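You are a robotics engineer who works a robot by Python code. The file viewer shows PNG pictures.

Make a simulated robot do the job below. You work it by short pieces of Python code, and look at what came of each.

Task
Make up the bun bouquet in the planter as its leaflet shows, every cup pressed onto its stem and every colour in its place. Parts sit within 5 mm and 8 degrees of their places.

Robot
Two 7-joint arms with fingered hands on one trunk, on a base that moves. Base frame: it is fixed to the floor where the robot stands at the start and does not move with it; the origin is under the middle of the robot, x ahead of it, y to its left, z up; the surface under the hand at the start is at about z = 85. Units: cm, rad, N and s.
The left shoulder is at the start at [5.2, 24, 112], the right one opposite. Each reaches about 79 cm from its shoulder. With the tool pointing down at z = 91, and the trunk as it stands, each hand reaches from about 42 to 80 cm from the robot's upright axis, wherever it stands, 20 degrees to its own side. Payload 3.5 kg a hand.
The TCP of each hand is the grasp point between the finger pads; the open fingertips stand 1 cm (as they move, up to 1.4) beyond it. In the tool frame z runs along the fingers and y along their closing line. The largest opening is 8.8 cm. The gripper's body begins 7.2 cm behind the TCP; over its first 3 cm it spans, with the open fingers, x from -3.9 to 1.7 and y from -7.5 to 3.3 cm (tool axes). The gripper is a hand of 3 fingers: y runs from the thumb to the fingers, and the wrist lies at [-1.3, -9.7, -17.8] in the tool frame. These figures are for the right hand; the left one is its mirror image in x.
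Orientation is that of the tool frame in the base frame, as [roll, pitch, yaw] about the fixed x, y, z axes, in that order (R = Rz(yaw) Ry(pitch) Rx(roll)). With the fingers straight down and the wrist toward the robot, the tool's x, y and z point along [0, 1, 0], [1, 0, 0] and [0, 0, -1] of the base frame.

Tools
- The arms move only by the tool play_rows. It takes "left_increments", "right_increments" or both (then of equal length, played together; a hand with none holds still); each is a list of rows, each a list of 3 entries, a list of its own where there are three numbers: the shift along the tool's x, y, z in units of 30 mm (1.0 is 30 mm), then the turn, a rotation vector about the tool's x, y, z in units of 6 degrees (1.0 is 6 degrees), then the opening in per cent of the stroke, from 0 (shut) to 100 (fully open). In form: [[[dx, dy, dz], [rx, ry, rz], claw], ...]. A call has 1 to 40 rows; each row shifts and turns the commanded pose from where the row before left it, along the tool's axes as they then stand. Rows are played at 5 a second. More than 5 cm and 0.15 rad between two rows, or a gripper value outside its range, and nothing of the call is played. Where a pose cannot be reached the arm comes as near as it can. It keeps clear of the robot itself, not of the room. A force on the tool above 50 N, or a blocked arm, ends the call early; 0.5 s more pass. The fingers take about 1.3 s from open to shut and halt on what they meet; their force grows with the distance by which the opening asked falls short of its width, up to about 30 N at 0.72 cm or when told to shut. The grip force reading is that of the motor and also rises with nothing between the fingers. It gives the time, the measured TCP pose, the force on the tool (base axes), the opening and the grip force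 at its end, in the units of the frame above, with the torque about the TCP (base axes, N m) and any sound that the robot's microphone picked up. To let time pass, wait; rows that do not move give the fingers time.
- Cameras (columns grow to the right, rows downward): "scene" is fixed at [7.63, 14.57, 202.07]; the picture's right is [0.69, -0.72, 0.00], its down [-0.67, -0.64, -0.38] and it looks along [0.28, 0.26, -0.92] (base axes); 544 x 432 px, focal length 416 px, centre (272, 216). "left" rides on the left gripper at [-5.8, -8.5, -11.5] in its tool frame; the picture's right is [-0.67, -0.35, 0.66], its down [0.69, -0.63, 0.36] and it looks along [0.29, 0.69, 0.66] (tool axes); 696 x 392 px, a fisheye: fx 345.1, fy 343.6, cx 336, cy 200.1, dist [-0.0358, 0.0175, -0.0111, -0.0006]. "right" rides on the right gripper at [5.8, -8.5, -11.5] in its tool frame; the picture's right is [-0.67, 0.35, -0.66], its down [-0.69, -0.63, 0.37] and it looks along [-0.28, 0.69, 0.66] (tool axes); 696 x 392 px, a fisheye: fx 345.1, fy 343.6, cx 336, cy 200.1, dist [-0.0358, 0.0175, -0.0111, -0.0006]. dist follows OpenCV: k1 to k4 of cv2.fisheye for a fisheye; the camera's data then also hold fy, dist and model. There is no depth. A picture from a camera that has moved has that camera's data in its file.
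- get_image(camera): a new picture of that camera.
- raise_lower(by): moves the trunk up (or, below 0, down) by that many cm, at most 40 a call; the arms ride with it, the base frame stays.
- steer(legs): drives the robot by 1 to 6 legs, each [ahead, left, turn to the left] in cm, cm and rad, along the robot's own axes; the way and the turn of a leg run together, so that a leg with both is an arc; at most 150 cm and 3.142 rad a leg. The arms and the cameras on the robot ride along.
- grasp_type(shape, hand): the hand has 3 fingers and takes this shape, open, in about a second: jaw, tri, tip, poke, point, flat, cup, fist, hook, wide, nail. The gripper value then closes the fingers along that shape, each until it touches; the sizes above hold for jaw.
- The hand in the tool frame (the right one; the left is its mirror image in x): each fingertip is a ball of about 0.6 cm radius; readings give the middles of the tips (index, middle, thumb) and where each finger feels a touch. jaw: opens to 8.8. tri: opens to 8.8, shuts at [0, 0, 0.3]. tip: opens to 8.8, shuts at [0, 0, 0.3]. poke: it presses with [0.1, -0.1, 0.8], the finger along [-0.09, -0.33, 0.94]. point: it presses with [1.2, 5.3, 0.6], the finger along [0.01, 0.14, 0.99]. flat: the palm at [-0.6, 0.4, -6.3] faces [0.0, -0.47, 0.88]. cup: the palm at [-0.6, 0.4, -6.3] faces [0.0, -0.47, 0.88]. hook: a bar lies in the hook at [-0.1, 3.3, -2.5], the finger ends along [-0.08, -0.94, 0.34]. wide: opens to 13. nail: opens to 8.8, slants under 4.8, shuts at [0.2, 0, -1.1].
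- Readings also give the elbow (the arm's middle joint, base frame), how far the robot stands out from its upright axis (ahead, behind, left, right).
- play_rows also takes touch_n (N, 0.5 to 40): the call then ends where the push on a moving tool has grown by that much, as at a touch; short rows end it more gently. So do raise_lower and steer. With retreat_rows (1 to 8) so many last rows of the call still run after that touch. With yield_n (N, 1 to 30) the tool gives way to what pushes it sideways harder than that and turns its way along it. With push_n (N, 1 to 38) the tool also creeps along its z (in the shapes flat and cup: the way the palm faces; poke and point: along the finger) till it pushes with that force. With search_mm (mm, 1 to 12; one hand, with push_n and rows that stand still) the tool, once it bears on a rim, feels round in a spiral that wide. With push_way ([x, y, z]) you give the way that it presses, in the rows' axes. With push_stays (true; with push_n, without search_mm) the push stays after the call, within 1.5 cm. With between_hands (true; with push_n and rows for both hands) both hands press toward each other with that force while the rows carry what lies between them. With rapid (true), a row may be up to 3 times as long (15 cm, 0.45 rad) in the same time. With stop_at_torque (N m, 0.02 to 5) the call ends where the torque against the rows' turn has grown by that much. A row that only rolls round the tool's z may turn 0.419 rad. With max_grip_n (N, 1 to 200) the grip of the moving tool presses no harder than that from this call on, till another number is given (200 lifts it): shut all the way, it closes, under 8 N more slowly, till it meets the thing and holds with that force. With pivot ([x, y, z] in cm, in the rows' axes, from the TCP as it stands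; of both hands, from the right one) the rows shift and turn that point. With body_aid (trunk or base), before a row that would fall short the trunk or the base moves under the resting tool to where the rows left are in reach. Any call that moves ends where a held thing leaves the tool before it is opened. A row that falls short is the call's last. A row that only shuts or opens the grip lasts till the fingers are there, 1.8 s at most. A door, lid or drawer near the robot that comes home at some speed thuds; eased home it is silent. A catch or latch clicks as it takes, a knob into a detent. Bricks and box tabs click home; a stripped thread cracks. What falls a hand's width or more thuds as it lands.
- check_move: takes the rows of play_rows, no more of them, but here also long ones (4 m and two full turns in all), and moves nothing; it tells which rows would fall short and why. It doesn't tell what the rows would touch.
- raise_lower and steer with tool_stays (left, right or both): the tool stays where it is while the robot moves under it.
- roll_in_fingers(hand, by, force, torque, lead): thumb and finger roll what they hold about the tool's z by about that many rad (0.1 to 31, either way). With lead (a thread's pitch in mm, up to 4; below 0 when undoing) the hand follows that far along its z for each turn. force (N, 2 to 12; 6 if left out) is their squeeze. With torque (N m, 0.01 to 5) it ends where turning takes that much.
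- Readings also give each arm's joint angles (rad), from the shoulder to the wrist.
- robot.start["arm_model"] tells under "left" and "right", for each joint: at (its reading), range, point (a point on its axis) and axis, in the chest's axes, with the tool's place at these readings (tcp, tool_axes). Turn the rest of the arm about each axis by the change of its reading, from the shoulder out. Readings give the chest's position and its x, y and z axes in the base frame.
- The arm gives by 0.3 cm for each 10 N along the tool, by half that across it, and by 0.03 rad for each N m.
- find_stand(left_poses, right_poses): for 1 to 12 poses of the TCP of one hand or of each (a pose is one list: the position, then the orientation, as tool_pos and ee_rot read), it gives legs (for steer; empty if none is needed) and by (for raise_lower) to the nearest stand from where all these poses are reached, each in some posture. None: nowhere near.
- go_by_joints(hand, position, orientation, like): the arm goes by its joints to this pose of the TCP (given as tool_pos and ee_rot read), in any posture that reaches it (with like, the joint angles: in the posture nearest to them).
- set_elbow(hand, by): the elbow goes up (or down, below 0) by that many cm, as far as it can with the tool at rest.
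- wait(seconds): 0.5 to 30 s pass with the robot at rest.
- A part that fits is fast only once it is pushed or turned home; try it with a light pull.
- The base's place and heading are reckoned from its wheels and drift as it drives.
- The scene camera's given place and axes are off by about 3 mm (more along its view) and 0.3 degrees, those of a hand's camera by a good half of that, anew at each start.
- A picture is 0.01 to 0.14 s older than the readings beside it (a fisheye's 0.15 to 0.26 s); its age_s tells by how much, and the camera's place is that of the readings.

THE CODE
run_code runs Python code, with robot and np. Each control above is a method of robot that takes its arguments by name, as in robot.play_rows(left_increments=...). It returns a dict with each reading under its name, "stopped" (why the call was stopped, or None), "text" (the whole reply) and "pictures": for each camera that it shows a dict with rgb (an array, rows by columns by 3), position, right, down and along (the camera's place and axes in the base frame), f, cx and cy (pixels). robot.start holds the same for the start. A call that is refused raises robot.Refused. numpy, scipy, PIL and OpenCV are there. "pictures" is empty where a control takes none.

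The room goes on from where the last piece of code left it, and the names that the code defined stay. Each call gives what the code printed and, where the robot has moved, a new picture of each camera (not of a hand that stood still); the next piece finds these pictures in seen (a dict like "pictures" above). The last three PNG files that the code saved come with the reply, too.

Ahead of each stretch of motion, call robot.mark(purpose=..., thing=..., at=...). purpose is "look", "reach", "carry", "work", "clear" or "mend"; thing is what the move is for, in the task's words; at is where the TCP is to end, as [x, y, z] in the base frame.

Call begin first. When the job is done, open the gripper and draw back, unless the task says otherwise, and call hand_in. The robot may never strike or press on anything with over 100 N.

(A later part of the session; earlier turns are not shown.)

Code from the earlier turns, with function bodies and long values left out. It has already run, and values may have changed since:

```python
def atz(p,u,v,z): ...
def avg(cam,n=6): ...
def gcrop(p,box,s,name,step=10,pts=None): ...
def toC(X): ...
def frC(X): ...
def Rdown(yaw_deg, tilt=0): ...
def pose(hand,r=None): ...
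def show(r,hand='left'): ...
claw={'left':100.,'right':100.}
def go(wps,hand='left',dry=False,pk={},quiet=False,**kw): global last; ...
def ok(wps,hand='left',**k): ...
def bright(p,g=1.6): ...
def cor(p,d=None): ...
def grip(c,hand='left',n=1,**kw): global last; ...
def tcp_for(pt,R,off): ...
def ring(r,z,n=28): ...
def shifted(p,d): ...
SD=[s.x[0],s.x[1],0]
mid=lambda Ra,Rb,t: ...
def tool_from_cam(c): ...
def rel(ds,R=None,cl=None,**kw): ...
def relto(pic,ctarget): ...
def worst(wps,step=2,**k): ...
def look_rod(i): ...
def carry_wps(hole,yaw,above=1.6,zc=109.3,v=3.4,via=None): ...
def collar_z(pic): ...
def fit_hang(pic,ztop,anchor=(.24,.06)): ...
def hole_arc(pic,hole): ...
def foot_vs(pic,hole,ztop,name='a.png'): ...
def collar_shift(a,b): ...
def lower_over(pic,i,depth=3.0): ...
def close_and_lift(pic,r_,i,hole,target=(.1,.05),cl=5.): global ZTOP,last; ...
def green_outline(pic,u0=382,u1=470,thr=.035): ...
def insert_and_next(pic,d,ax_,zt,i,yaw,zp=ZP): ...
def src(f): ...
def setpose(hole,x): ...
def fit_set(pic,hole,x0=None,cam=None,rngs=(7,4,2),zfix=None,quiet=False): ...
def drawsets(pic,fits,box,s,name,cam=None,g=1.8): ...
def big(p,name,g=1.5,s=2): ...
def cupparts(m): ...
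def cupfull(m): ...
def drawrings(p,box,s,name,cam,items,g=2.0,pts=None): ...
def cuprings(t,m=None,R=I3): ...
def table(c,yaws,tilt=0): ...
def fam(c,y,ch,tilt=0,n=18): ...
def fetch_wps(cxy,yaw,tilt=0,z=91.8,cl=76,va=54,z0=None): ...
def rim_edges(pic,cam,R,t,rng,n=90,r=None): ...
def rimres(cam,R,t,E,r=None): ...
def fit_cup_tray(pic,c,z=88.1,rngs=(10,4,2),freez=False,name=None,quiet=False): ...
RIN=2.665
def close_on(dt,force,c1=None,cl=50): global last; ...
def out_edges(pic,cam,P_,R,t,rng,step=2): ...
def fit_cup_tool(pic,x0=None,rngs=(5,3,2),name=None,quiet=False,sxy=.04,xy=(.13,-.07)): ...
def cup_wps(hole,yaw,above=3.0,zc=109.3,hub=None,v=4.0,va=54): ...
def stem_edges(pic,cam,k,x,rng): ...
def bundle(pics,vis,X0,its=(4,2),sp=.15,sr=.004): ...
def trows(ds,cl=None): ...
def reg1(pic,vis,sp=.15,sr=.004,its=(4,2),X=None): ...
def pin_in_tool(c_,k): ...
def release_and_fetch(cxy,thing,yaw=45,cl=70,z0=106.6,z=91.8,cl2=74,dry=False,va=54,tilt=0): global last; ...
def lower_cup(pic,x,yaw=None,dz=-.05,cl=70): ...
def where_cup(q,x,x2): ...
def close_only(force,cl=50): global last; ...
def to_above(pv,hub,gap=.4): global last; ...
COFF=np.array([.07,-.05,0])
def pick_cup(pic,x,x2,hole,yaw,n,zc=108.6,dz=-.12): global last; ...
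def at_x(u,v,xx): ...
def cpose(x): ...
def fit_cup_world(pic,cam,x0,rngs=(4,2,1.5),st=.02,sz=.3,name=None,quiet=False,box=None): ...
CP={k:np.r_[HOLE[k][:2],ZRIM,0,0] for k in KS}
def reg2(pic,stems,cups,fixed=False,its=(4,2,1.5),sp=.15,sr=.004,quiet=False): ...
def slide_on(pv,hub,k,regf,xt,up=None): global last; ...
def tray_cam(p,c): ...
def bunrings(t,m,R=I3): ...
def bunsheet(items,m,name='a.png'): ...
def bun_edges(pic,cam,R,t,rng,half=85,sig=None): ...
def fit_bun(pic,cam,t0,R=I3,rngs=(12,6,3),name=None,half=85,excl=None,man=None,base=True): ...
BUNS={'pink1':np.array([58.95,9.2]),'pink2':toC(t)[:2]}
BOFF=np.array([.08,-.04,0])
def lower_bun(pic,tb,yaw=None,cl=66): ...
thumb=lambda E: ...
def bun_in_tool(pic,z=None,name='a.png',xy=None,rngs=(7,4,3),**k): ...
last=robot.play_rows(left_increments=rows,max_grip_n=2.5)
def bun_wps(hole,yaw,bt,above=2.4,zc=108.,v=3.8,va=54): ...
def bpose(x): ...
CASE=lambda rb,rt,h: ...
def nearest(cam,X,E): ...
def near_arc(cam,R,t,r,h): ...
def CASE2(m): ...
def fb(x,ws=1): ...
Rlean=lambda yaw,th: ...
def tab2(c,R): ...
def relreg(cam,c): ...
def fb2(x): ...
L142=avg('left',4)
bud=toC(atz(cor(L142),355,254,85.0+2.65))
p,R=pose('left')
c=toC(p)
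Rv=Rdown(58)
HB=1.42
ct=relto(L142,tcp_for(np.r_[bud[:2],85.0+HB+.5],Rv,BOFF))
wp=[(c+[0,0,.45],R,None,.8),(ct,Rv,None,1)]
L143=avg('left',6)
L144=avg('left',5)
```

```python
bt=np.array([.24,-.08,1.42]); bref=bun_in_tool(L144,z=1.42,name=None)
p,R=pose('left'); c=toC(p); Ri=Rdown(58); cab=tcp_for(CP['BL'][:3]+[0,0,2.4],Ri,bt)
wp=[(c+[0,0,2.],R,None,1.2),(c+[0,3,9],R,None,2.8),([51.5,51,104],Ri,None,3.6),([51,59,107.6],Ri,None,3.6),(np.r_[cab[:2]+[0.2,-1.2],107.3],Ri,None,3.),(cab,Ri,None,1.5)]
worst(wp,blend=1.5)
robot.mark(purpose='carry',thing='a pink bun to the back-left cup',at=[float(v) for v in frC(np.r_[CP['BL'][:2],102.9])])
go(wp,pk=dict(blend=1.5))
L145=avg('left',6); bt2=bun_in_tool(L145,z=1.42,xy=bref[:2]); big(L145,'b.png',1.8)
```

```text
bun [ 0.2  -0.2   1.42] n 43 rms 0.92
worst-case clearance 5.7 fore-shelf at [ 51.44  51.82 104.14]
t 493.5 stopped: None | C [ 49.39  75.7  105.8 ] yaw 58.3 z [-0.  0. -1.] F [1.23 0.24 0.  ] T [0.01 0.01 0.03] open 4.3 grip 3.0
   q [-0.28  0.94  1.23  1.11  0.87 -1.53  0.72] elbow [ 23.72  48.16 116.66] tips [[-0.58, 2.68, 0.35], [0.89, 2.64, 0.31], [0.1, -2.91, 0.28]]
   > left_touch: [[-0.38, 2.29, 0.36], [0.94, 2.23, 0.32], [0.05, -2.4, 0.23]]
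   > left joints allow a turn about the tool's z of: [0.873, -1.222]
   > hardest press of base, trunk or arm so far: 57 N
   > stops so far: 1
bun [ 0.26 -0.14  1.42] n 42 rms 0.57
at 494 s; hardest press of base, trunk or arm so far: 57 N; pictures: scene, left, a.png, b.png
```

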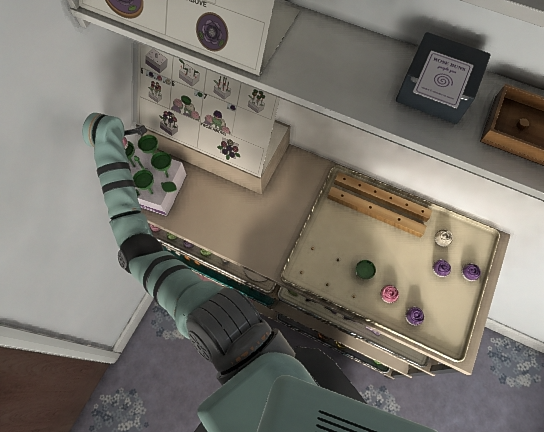

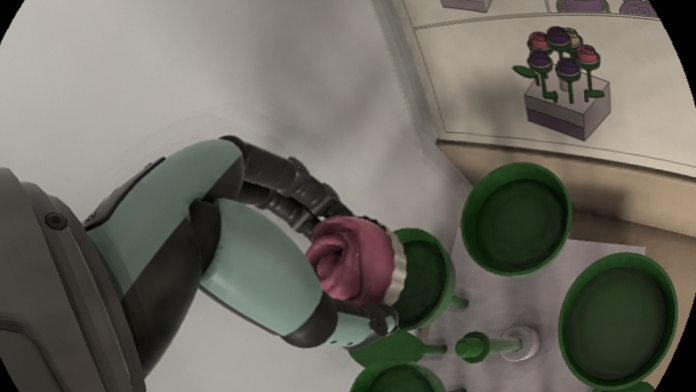

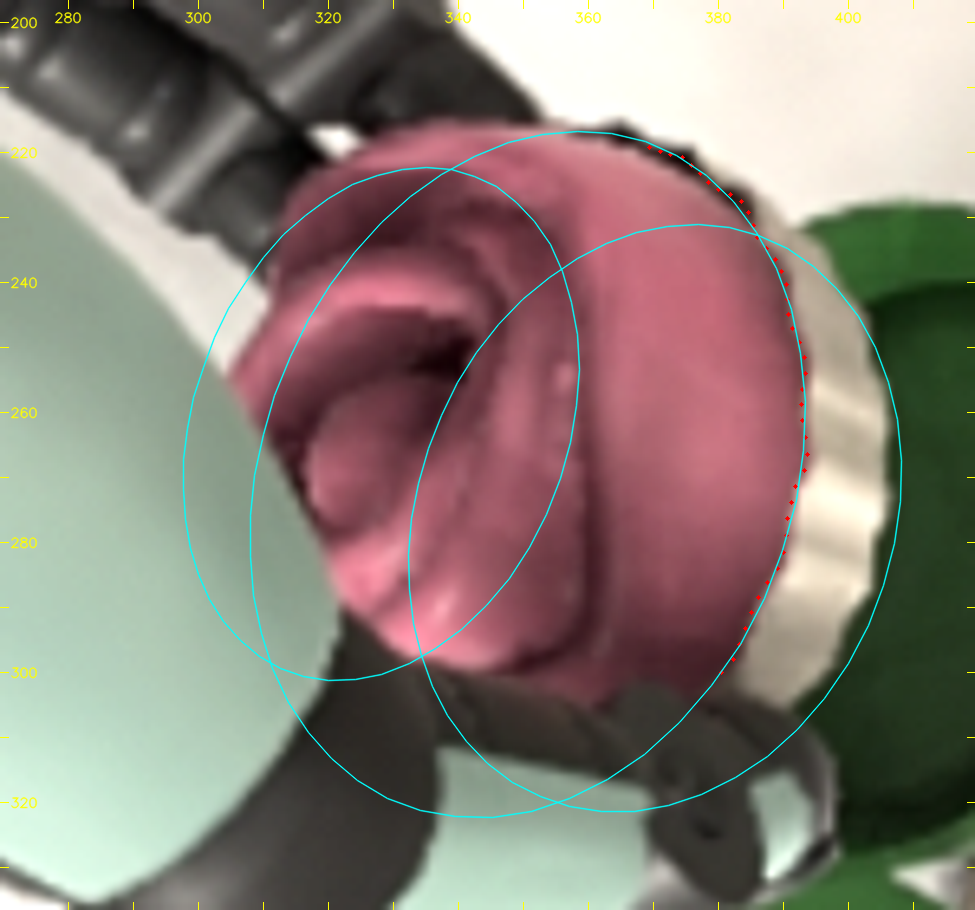

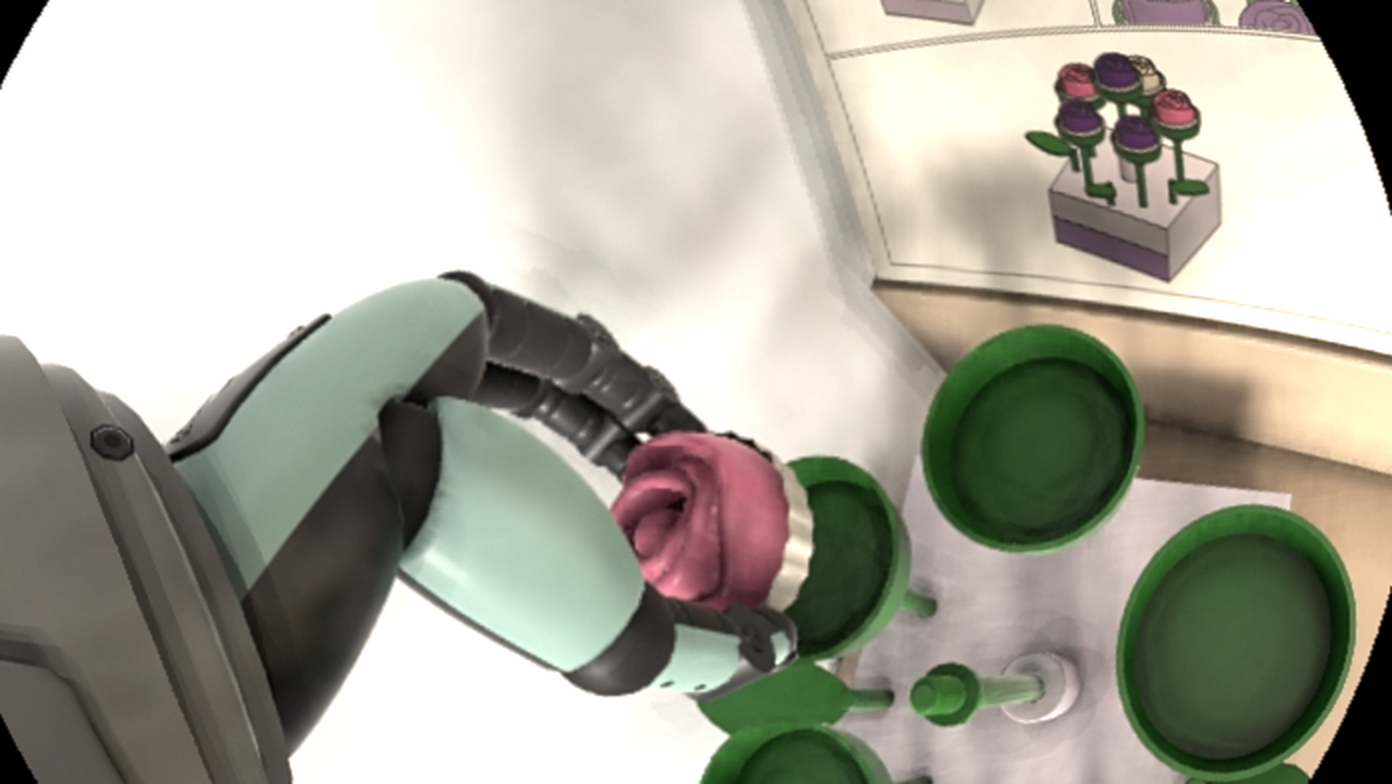

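```python
c_,o=reg2(L145,[],['BL','B','BR']); CP.update(o)
def cup_in_tool(cam,k):
    pt_,Rt_=tool_from_cam(cam); v=Rt_.T@(frC(CP[k][:3])-pt_); print('cup rim in tool',v); return v
cv_=cup_in_tool(c_,'BL'); R_,t_=cpose(CP['BL']); drawrings(L145,(300,200,470,350),6,'a.png',c_,cuprings(t_,R=R_)[:2]+[ring(RIN,0,64)@R_.T+t_],1.8)
bt=np.array([.27,-.06,1.42])
robot.mark(purpose='carry',thing='the pink bun into the back-left cup',at=[float(v) for v in frC(np.r_[CP['BL'][:2],102.9])])
L146=to_above(cv_,bt,gap=.35); show(last)
c_,o=reg2(L146,[],['B','BR'],fixed=True); cv_=cup_in_tool(c_,'BL'); bun_in_tool(L146,z=1.42,xy=bt[:2],name=None)
drawrings(L146,(300,200,470,350),6,'b.png',c_,cuprings(t_,R=R_)[:2]+[ring(RIN,0,64)@R_.T+t_],1.8)
```

```text
reg n {} [62, 146, 174] rms 0.48 shift [-0.03 -0.06  0.11] {'BL': (array([0.23, 0.32]), array([ 1.01, -0.02])), 'B': (array([0.28, 0.4 ]), array([1.43, 3.97])), 'BR': (array([ 0.28, -0.17]), array([ 0.93, -1.4 ]))}
cup rim in tool [-0.16 -0.06  3.85]
move [-0.43 -0.    2.08]
t 494.7 stopped: None | C [ 49.79  75.31 103.66] yaw 58.3 z [-0.  0. -1.] F [ 0.44  0.07 -0.7 ] T [ 0.04  0.02 -0.02] open 4.3 grip 2.9
   q [-0.27  0.92  1.19  1.09  0.84 -1.47  0.71] elbow [ 24.04  47.76 116.1 ] tips [[-0.57, 2.63, 0.32], [0.89, 2.64, 0.31], [0.1, -2.91, 0.28]]
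   > left_touch: [[-0.36, 2.31, 0.25], [0.83, 2.24, 0.29], [0.02, -2.38, 0.17]]
   > left joints allow a turn about the tool's z of: [0.873, -1.222]
   > hardest press of base, trunk or arm so far: 57 N
   > stops so far: 1
reg n {} [149, 153] rms 0.48 shift [-0.11  0.08  0.22] {'B': (array([0.27, 0.39]), array([1.43, 3.87])), 'BR': (array([ 0.28, -0.16]), array([ 0.92, -1.4 ]))}
cup rim in tool [ 0.31 -0.08  1.89]
bun [ 0.24 -0.19  1.42] n 39 rms 0.60
at 495 s; hardest press of base, trunk or arm so far: 57 N; pictures: scene, left, a.png, b.png
```

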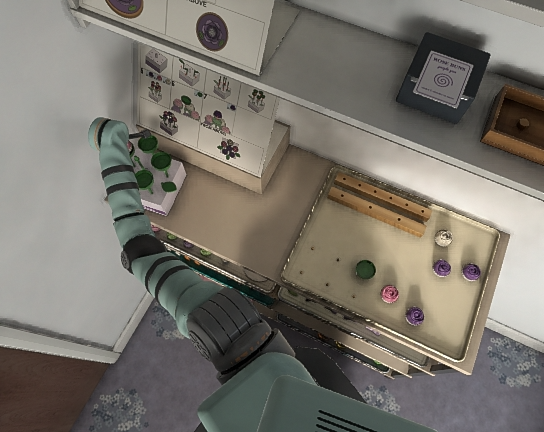

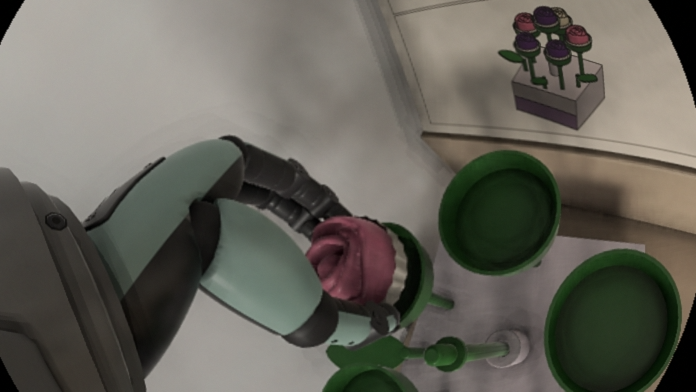

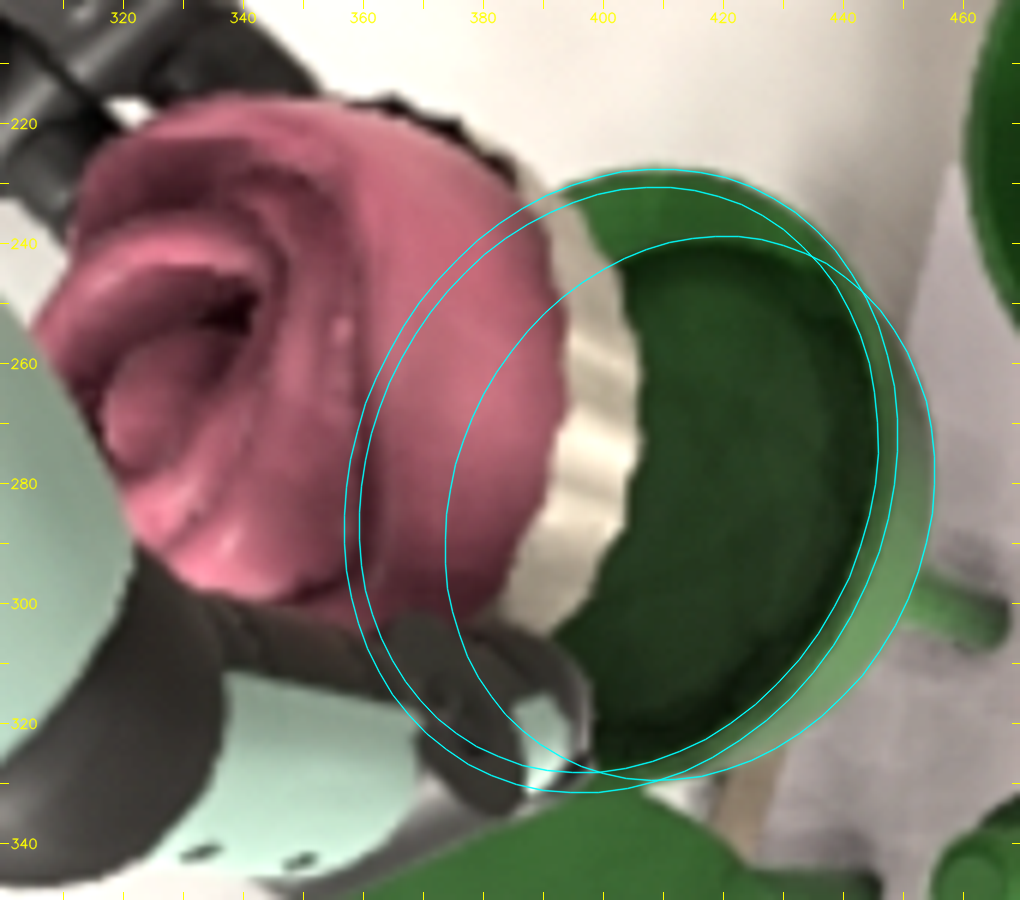

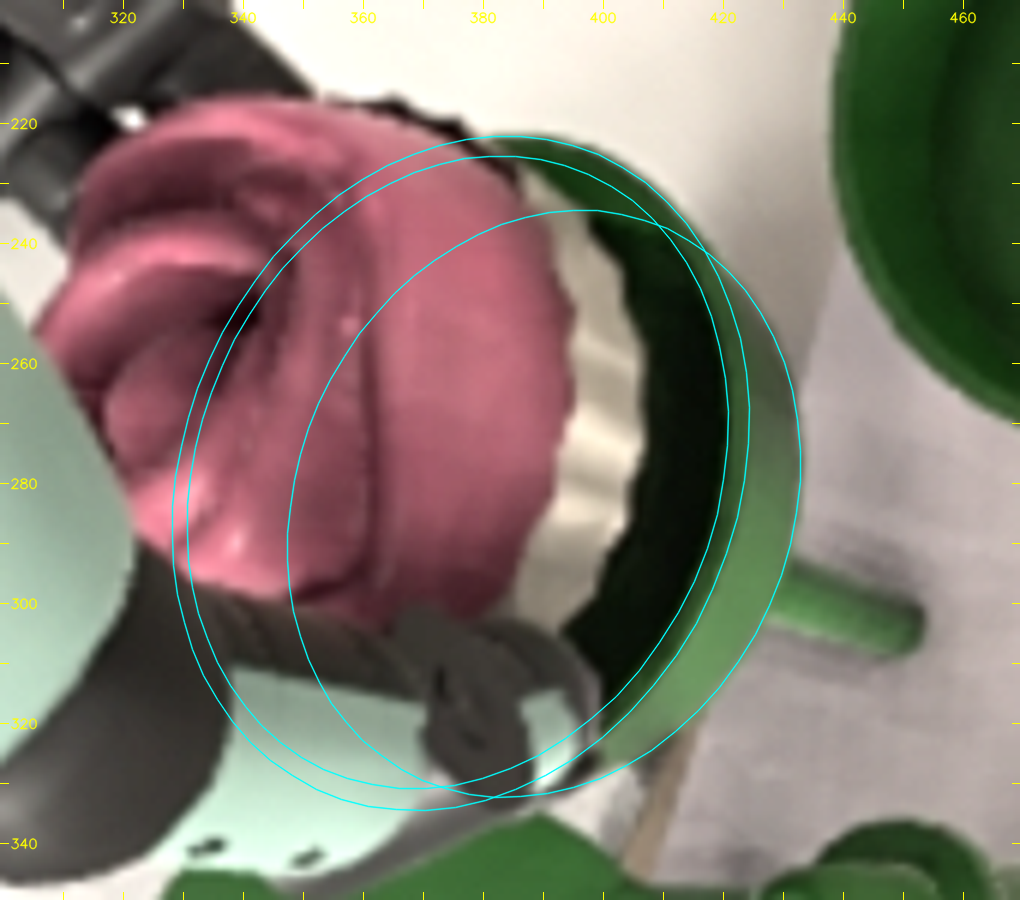

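```python
def set_bun(cv_,bt,cl=64):
    global last
    d=cv_-bt; dz=cv_[2]-.97
    last=robot.play_rows(left_increments=trows([(d[0]*.8,d[1]*.8,dz*.15),(d[0]*.2,d[1]*.2,dz*.3),(0,0,dz*.35),(0,0,dz*.2)]),touch_n=1.5); show(last)
    q=avg('left',3); gcrop(bright(q,1.8),(290,190,460,350),5,'a.png'); return q
def let_go(cl=64):
    global last
    last=robot.play_rows(left_increments=[[[0,0,0],[0,0,0],cl]],max_grip_n=200); claw['left']=cl; show(last)
    q=avg('left',4); gcrop(bright(q,1.8),(290,190,460,350),5,'b.png'); return q
L147=set_bun(cv_,np.array([.26,-.08,1.42])); c_,o=reg2(L147,[],['B','BR'],fixed=True); cv2_=cup_in_tool(c_,'BL')
if cv2_[2]<1.2 and np.linalg.norm(cv2_[:2]-[.26,-.08])<.25: L148=let_go()
```

```text
t 495.8 stopped: None | C [ 49.72  75.37 102.86] yaw 58.2 z [-0.  0. -1.] F [ 0.07 -0.13  1.2 ] T [-0.04  0.    0.  ] open 4.3 grip 3.1
   q [-0.27  0.91  1.19  1.07  0.83 -1.44  0.69] elbow [ 23.77  47.51 115.72] tips [[-0.57, 2.63, 0.32], [0.89, 2.64, 0.31], [0.1, -2.91, 0.28]]
   > left_touch: [[-0.34, 2.31, 0.29], [0.96, 2.2, 0.37], [-0.05, -2.49, 0.33]]
   > left joints allow a turn about the tool's z of: [0.873, -1.222]
   > hardest press of base, trunk or arm so far: 57 N
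   > stops so far: 1
reg n {} [146, 145] rms 0.50 shift [-0.08  0.1   0.11] {'B': (array([0.27, 0.39]), array([1.42, 3.86])), 'BR': (array([ 0.28, -0.17]), array([ 0.92, -1.4 ]))}
cup rim in tool [ 0.21 -0.06  1.07]
t 497.0 stopped: None | C [ 49.72  75.37 102.86] yaw 58.2 z [-0.  0. -1.] F [-0.    0.32  0.9 ] T [0.02 0.   0.  ] open 5.67 grip 0.0
   q [-0.27  0.91  1.19  1.07  0.83 -1.44  0.69] elbow [ 23.77  47.51 115.72] tips [[-0.52, 3.47, 0.29], [0.9, 3.42, 0.33], [-0.03, -3.51, 0.26]]
   > left joints allow a turn about the tool's z of: [0.873, -1.222]
   > hardest press of base, trunk or arm so far: 57 N
   > stops so far: 1
at 497 s; hardest press of base, trunk or arm so far: 57 N; pictures: scene, left, a.png, b.png
```

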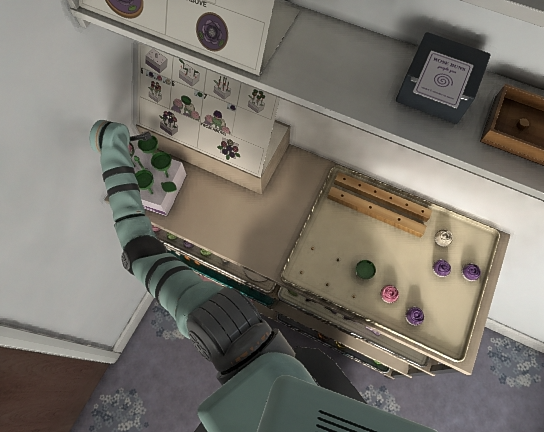

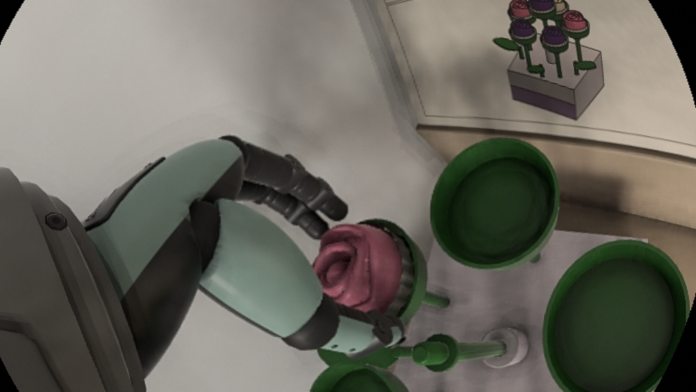

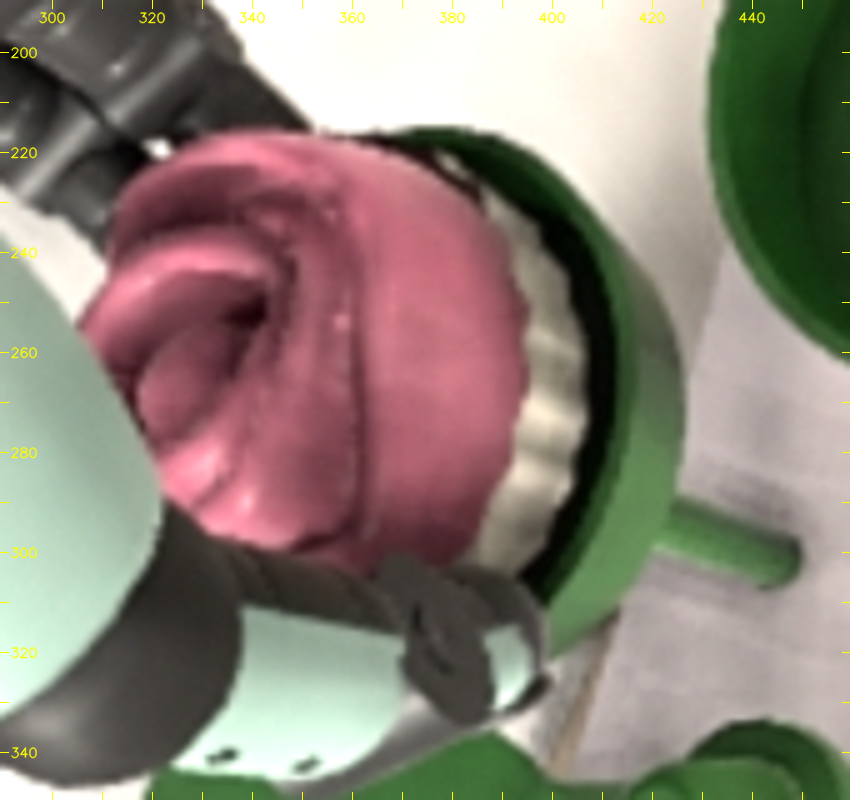

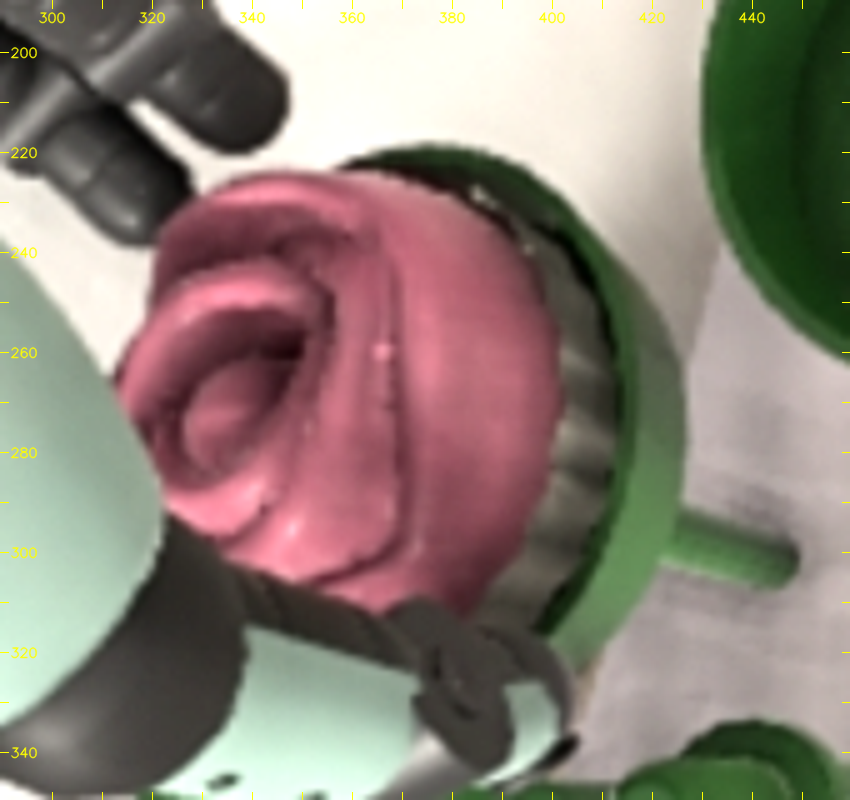

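```python
bun_in_tool(L148,z=1.07+1.15,name=None)
ZF=85.35; S24=avg('scene',8); cs=shifted(S24,SD)
x_=S24['rgb'].astype(float); chm=(x_[...,0]+x_[...,2]-2*x_[...,1])/(x_.sum(2)+20)
for k,uv in dict(pink2=(390,294),purple1=(415,316),purple2=(441,268),purple3=(471,271)).items():
    u,v=uv; m=chm[v-13:v+14,u-13:u+14]>.08; vv,uu=np.nonzero(m); BUNS[k]=toC(atz(cs,uu.mean()+u-13,vv.mean()+v-13,ZF+2.0))[:2]; print(k,BUNS[k],m.sum())
BUNS['white']=toC(atz(cs,443.3,238,ZF+2.))[:2]
off=np.array([48.18,-7.42])-BUNS['pink2']; print(off)
for k in ['pink2','purple1','purple2','purple3','white']: BUNS[k]=BUNS[k]+off
print(BUNS)
drawrings(S24,(370,215,495,335),8,'a.png',cs,[frC(np.r_[BUNS[k]-off,ZF])+ring(2.45,1.55) for k in BUNS],1.2)
for k in ['pink2','purple1','purple2']:
    o=[]
    for y in range(-45,61,15):
        wp=fetch_wps(BUNS[k],y,z0=106.3,z=91.8,cl=68,va=max(53,BUNS[k][0]-6)); wp.append((wp[-1][0]-[0,0,5],None,None,4))
        o.append('%d:%s'%(y,'Y' if ok(wp,blend=1.3)[0] else '.'))
    print(k,' '.join(o)); print('   ',table(np.r_[BUNS[k],86.8],range(-45,61,15)))
```

```text
bun [ 0.36 -0.15  2.22] n 39 rms 0.71
pink2 [47.94 -7.6 ] 234
purple1 [ 45.22 -15.87] 234
purple2 [ 61.41 -18.43] 208
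purple3 [ 63.92 -26.34] 219
[0.24 0.18]
{'pink1': array([58.95,  9.2 ]), 'pink2': array([48.18, -7.42]), 'purple1': array([ 45.46, -15.69]), 'purple2': array([ 61.65, -18.25]), 'purple3': array([ 64.16, -26.16]), 'white': array([ 70.45, -16.03])}
pink2 -45:Y -30:Y -15:Y 0:Y 15:Y 30:Y 45:Y 60:.
    -45:0.83/9 -30:0.83/10 -15:0.85/11 0:0.80/11 15:0.66/11 30:0.50/11 45:0.33/11 60:0.19/11
purple1 -45:Y -30:Y -15:Y 0:Y 15:Y 30:Y 45:. 60:.
    -45:0.88/11 -30:0.82/11 -15:0.74/12 0:0.62/12 15:0.46/12 30:0.30/12 45:0.18/12 60:0.05/12
purple2 -45:Y -30:Y -15:Y 0:Y 15:Y 30:. 45:. 60:.
    -45:0.61/11 -30:0.63/11 -15:0.55/11 0:0.21/11 15:-- 30:-- 45:-- 60:--
at 497 s; hardest press of base, trunk or arm so far: 57 N; pictures: scene, a.png
```

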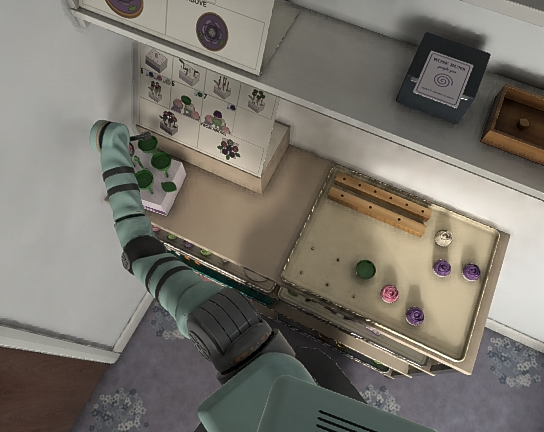

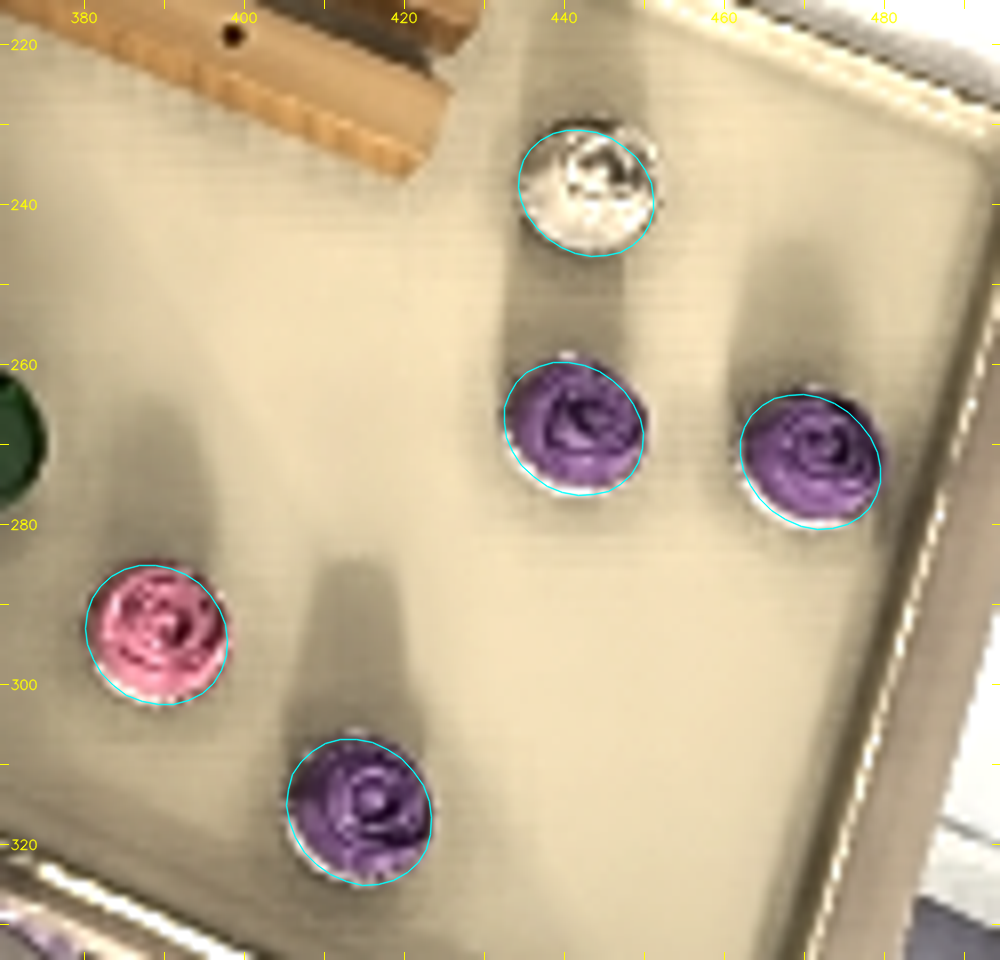

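```python
def fetch(cxy,thing,yaw,z0=106.3,z=91.6,cl2=70,va=53,zg=86.8,dry=False):
    p,R=pose('left'); c=toC(p); Rg=Rdown(yaw); h=tcp_for(np.r_[cxy[:2],z],Rg,COFF); zt=max(z0,106.3)
    m=np.array([va,(54+h[1])/2,(zt+z+3)/2+1])
    wp=[(c+[0,0,1.3],R,None,1.1),(np.r_[c[:2],z0],R,None,2.2),([(c[0]+51)/2,55,zt+.5],mid(R,Rg,.15),None,4),(m,mid(R,Rg,.65),cl2,4.4),(h+[0,1.5,2.2],Rg,cl2,4),(h,Rg,cl2,1.8)]
    worst(wp,blend=1.4); good=ok(wp+[(wp[-1][0]-[0,0,z-zg],None,None,4)],blend=1.4); print(good)
    if dry or not good[0]: return None
    robot.mark(purpose='reach',thing=thing,at=[float(v) for v in frC(np.r_[cxy[:2],zg])])
    go(wp,pk=dict(blend=1.4)); return avg('left',6)
BM=[(2.12,0),(2.36,1.5),(1.7,2.9)]; HB=1.45
L149=fetch(BUNS['purple1'],'a purple bun on the tray',15)
if L149: tb=fit_bun(L149,cor(L149),frC(np.r_[BUNS['purple1'],ZF]),name='a.png',excl=lambda E:(E[:,1]>312)&(E[:,0]<415)); S22=avg('scene',6); gcrop(bright(S22,1.3),(95,125,205,225),9,'c.png')
```

```text
worst-case clearance 5.9 fore-shelf at [ 50.59  51.83 106.32]
(True, 29)
t 503.9 stopped: None | C [ 45.58 -15.62  91.85] yaw 14.9 z [-0.  0. -1.] F [-0.09 -0.6   0.  ] T [-0.02 -0.03 -0.02] open 6.21 grip 0.0
   q [ 0.52 -0.02 -0.77  1.48  0.54 -2.31  2.36] elbow [ 30.61  11.44 105.76] tips [[-0.53, 3.53, 0.35], [0.88, 3.77, 0.31], [-0.01, -3.65, 0.31]]
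   > left joints allow a turn about the tool's z of: [1.92, -0.175]
   > hardest press of base, trunk or arm so far: 57 N
   > stops so far: 1
bun [ 45.51 -15.52  85.35] n 51 rms 0.45
at 504 s; hardest press of base, trunk or arm so far: 57 N; pictures: scene, left, a.png, c.png
```

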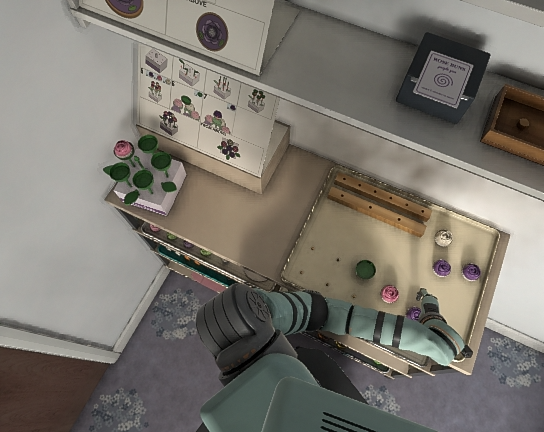

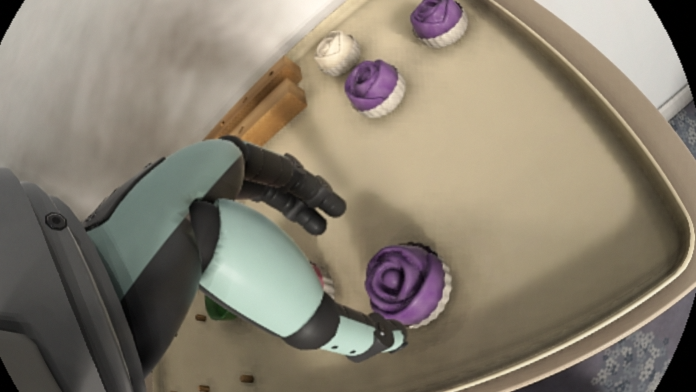

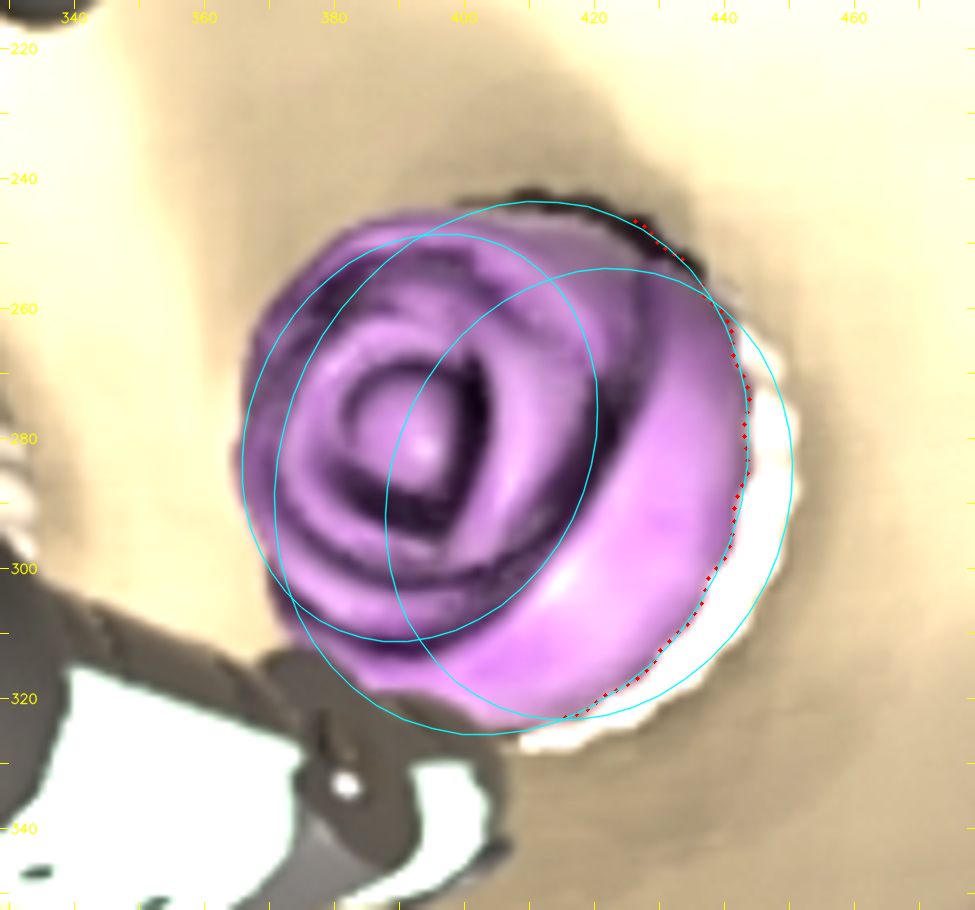

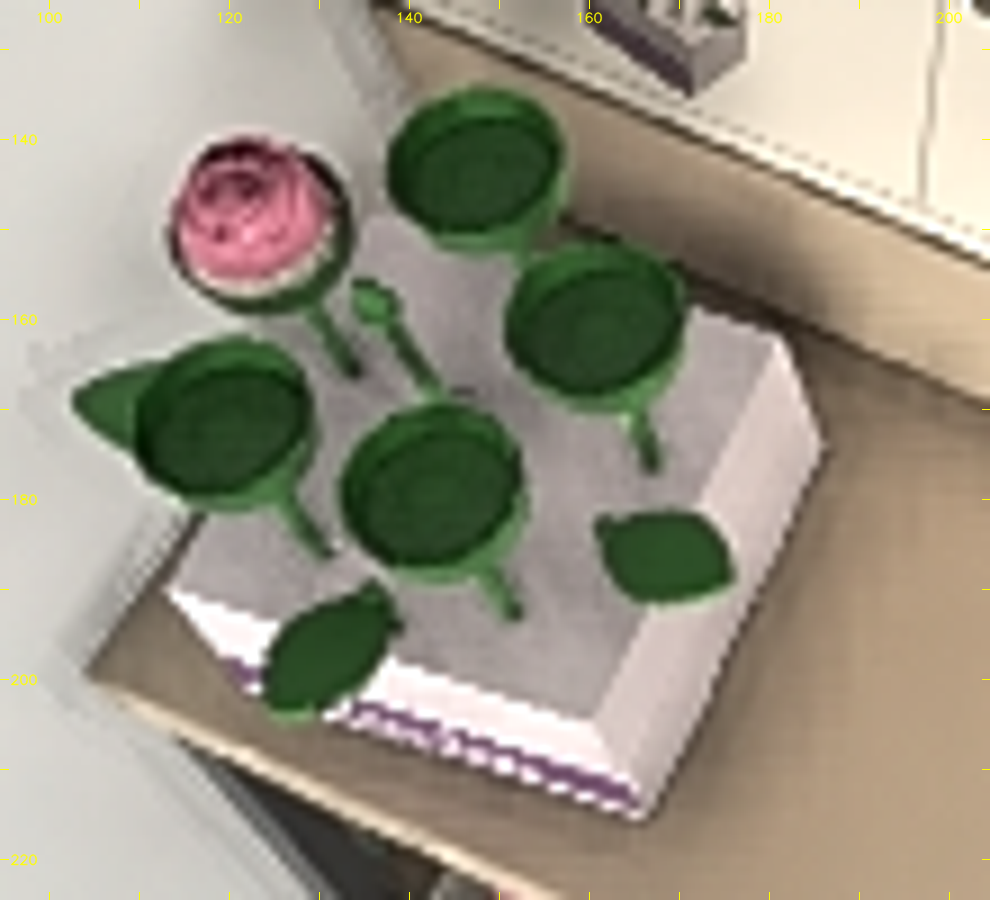

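```python
def grip_bun(pic,tb,**k):
    q=lower_bun(pic,tb,cl=68); b0=bun_in_tool(q,**k); e=b0-np.r_[BOFF[:2],HB]; print('off',e)
    if np.abs(e).max()>.5: return q,None
    if abs(e[0])>.1 or abs(e[1])>.2 or abs(e[2])>.15: close_on(e,3,cl=40)
    else: close_only(3,cl=40)
    q=avg('left',5); return q,bun_in_tool(q,name='b.png',**k)
L150,bt=grip_bun(L149,tb)
```

```text
t 505.3 stopped: None | C [ 45.51 -15.84  86.71] yaw 14.9 z [-0.  0. -1.] F [-0.1   0.03 -0.4 ] T [ 0.02 -0.01  0.01] open 5.99 grip 0.1
   q [ 0.55  0.01 -0.88  1.31  0.49 -2.09  2.38] elbow [ 31.24  11.54 106.22] tips [[-0.48, 3.54, 0.38], [0.84, 3.47, 0.33], [0.02, -3.63, 0.27]]
   > left joints allow a turn about the tool's z of: [1.92, -0.349]
   > hardest press of base, trunk or arm so far: 57 N
   > stops so far: 1
bun [ 0.15 -0.08  1.35] n 38 rms 0.57
off [ 0.07 -0.04 -0.1 ]
t 506.4 stopped: None | C [ 45.53 -15.83  86.73] yaw 14.9 z [-0.  0. -1.] F [-0.1   0.66  0.1 ] T [ 0.02 -0.02  0.02] open 4.39 grip 2.2
   q [ 0.55  0.01 -0.88  1.32  0.49 -2.09  2.38] elbow [ 31.24  11.54 106.22] tips [[-0.46, 2.75, 0.39], [0.92, 2.74, 0.42], [-0.08, -2.92, 0.36]]
   > left_touch: [[-0.28, 2.35, 0.34], [0.88, 2.33, 0.24], [0.02, -2.38, 0.3]]
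   > left joints allow a turn about the tool's z of: [1.92, -0.349]
   > hardest press of base, trunk or arm so far: 57 N
   > stops so far: 1
bun [ 0.2  -0.08  1.37] n 35 rms 0.55
at 506 s; hardest press of base, trunk or arm so far: 57 N; pictures: scene, left, a.png, b.png
```

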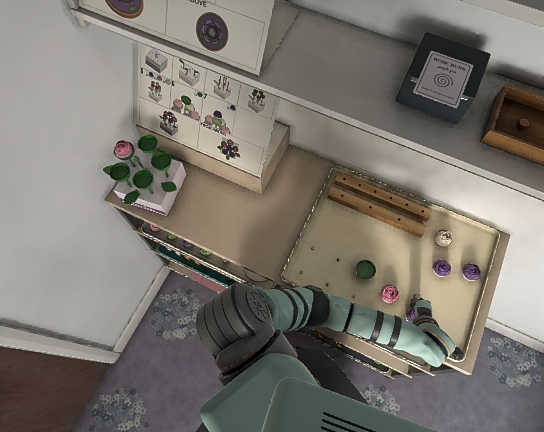

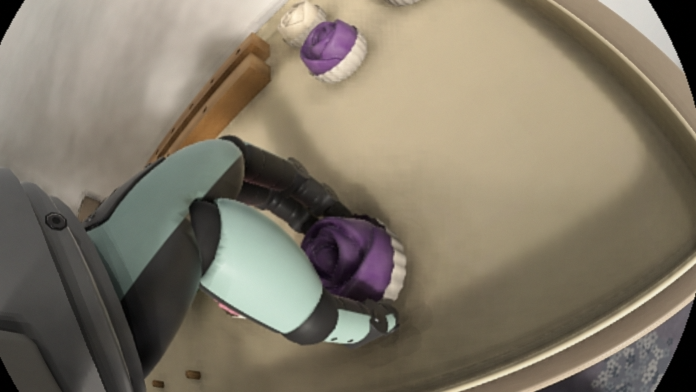

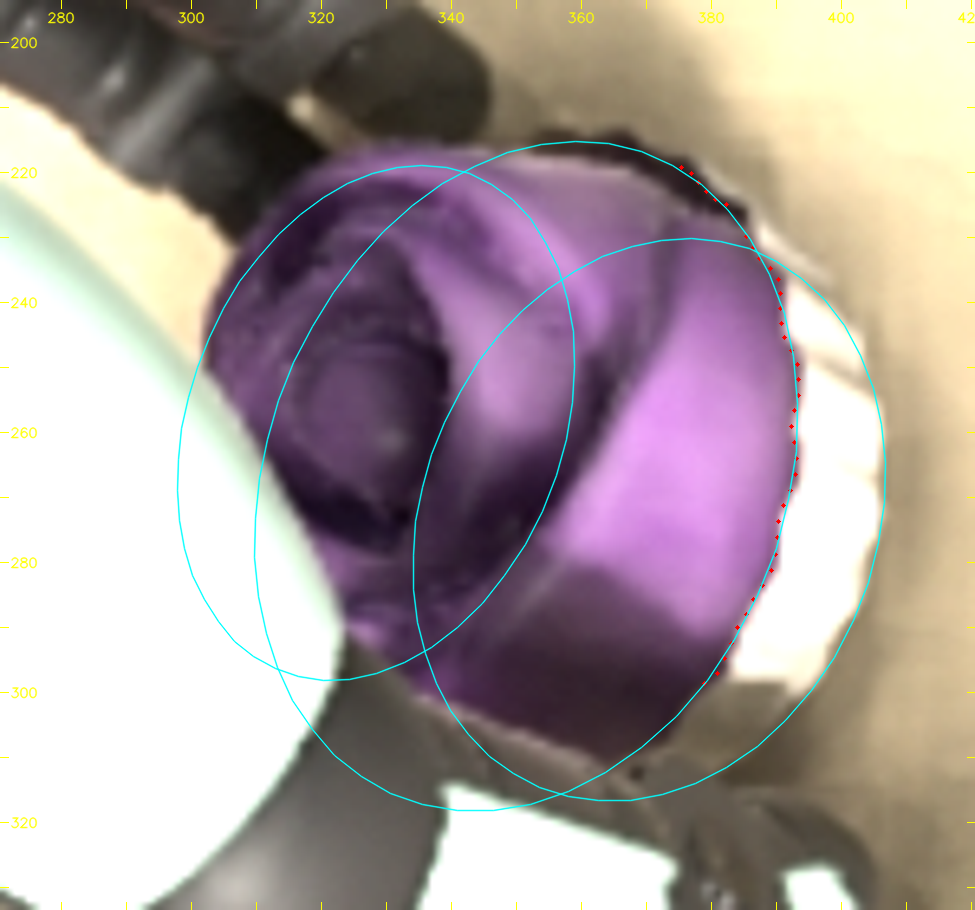

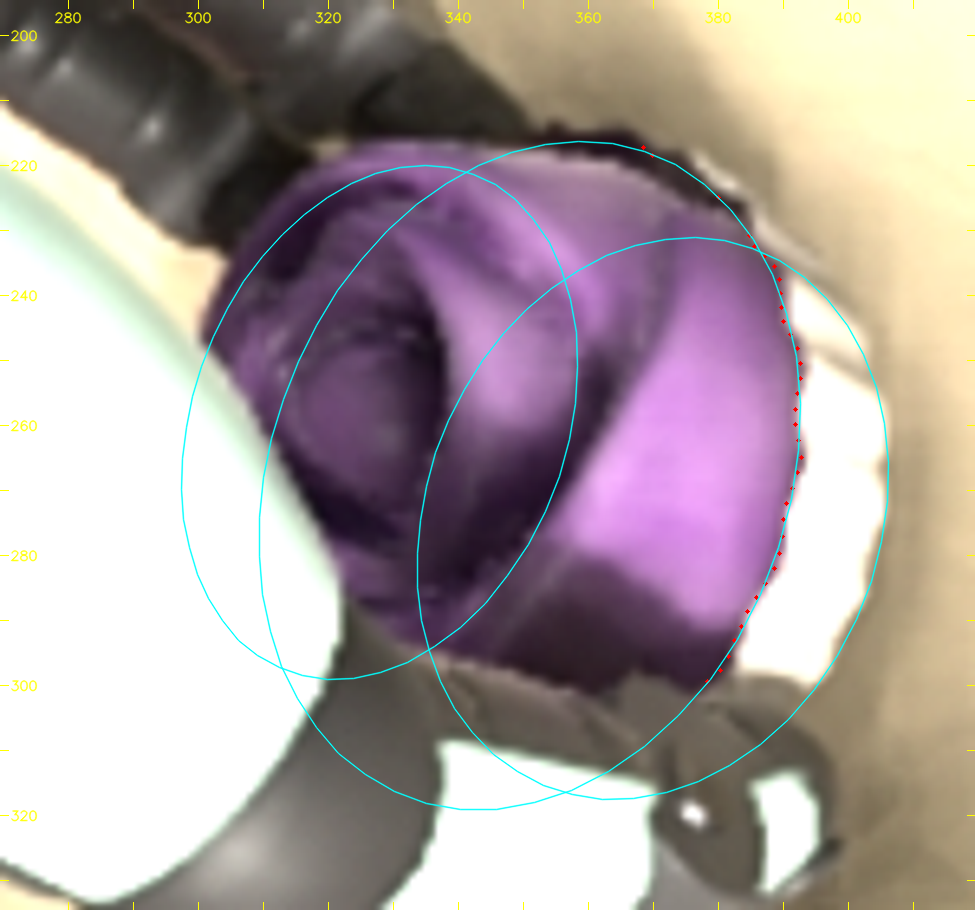

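```python
def bun_wps(hole,yaw,bt,above=2.4,zc=107.2,v=4.0,va=53):
    p,R=pose('left'); c=toC(p); Ri=Rdown(yaw); cab=tcp_for(CP[hole][:3]+[0,0,above],Ri,bt); zc=max(zc,cab[2]+.7)
    m1=[va,(c[1]+58)/2,(c[2]+7+zc)/2+1]
    return [(c+[0,0,2.2],R,None,1.3),(c+[0,2,6.8],R,None,2.6),(m1,mid(R,Ri,.4),None,v),([(cab[0]+51)/2,55,zc+.3],mid(R,Ri,.9),None,v),(np.r_[cab[:2]+[0,-1.2],zc],Ri,None,3.),(cab,Ri,None,1.5)]
def carry_bun(hole,yaw,bt,thing,**k):
    wp=bun_wps(hole,yaw,bt,**k); worst(wp,blend=1.5)
    robot.mark(purpose='carry',thing=thing,at=[float(v) for v in frC(CP[hole][:3]+[0,0,1])])
    if go(wp,pk=dict(blend=1.5)) is None: return None
    return avg('left',6)
L151=carry_bun('FL',64,bt,'a purple bun to the front-left cup')
bt2=bun_in_tool(L151,z=bt[2],xy=bt[:2])
c_,o=reg2(L151,[],['FL','FR','B','BR']); CP.update(o); cv_=cup_in_tool(c_,'FL')
def drawcups(pic,cam,ks,box,s,name):
    drawrings(pic,box,s,name,cam,sum([cuprings(cpose(CP[k])[1],R=cpose(CP[k])[0])[:2] for k in ks],[]),1.8)
drawcups(L151,c_,['FL','FR','B','BR','BL'],(300,100,696,392),3,'b.png')
```

```text
worst-case clearance 6.4 fore-shelf at [ 47.14  54.81 107.34]
t 513.6 stopped: None | C [ 43.28  72.84 105.62] yaw 64.1 z [-0. -0. -1.] F [ 0.29 -0.41 -0.4 ] T [-0.03 -0.01  0.01] open 4.33 grip 2.8
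   q [-0.55  0.79  1.2   1.45  1.01 -1.63  1.02] elbow [ 15.52  48.2  115.76] tips [[-0.5, 2.73, 0.45], [0.95, 2.69, 0.29], [0.03, -2.86, 0.19]]
   > left_touch: [[-0.29, 2.26, 0.3], [0.93, 2.3, 0.32], [-0.07, -2.45, 0.25]]
   > left joints allow a turn about the tool's z of: [1.571, -1.745]
   > hardest press of base, trunk or arm so far: 57 N
   > stops so far: 1
bun [ 0.21 -0.08  1.37] n 42 rms 0.92
reg n {} [67, 138, 112, 161] rms 0.42 shift [-0.07  0.1   0.14] {'FL': (array([-0.1,  0.3]), array([-0.93,  0.33])), 'FR': (array([-0.14, -0.07]), array([ 0.09, -1.24])), 'B': (array([0.29, 0.29]), array([1.16, 1.61])), 'BR': (array([ 0.34, -0.21]), array([ 1.08, -1.38]))}
cup rim in tool [ 0.02 -0.34  3.56]
at 514 s; hardest press of base, trunk or arm so far: 57 N; pictures: scene, left, a.png, b.png
```

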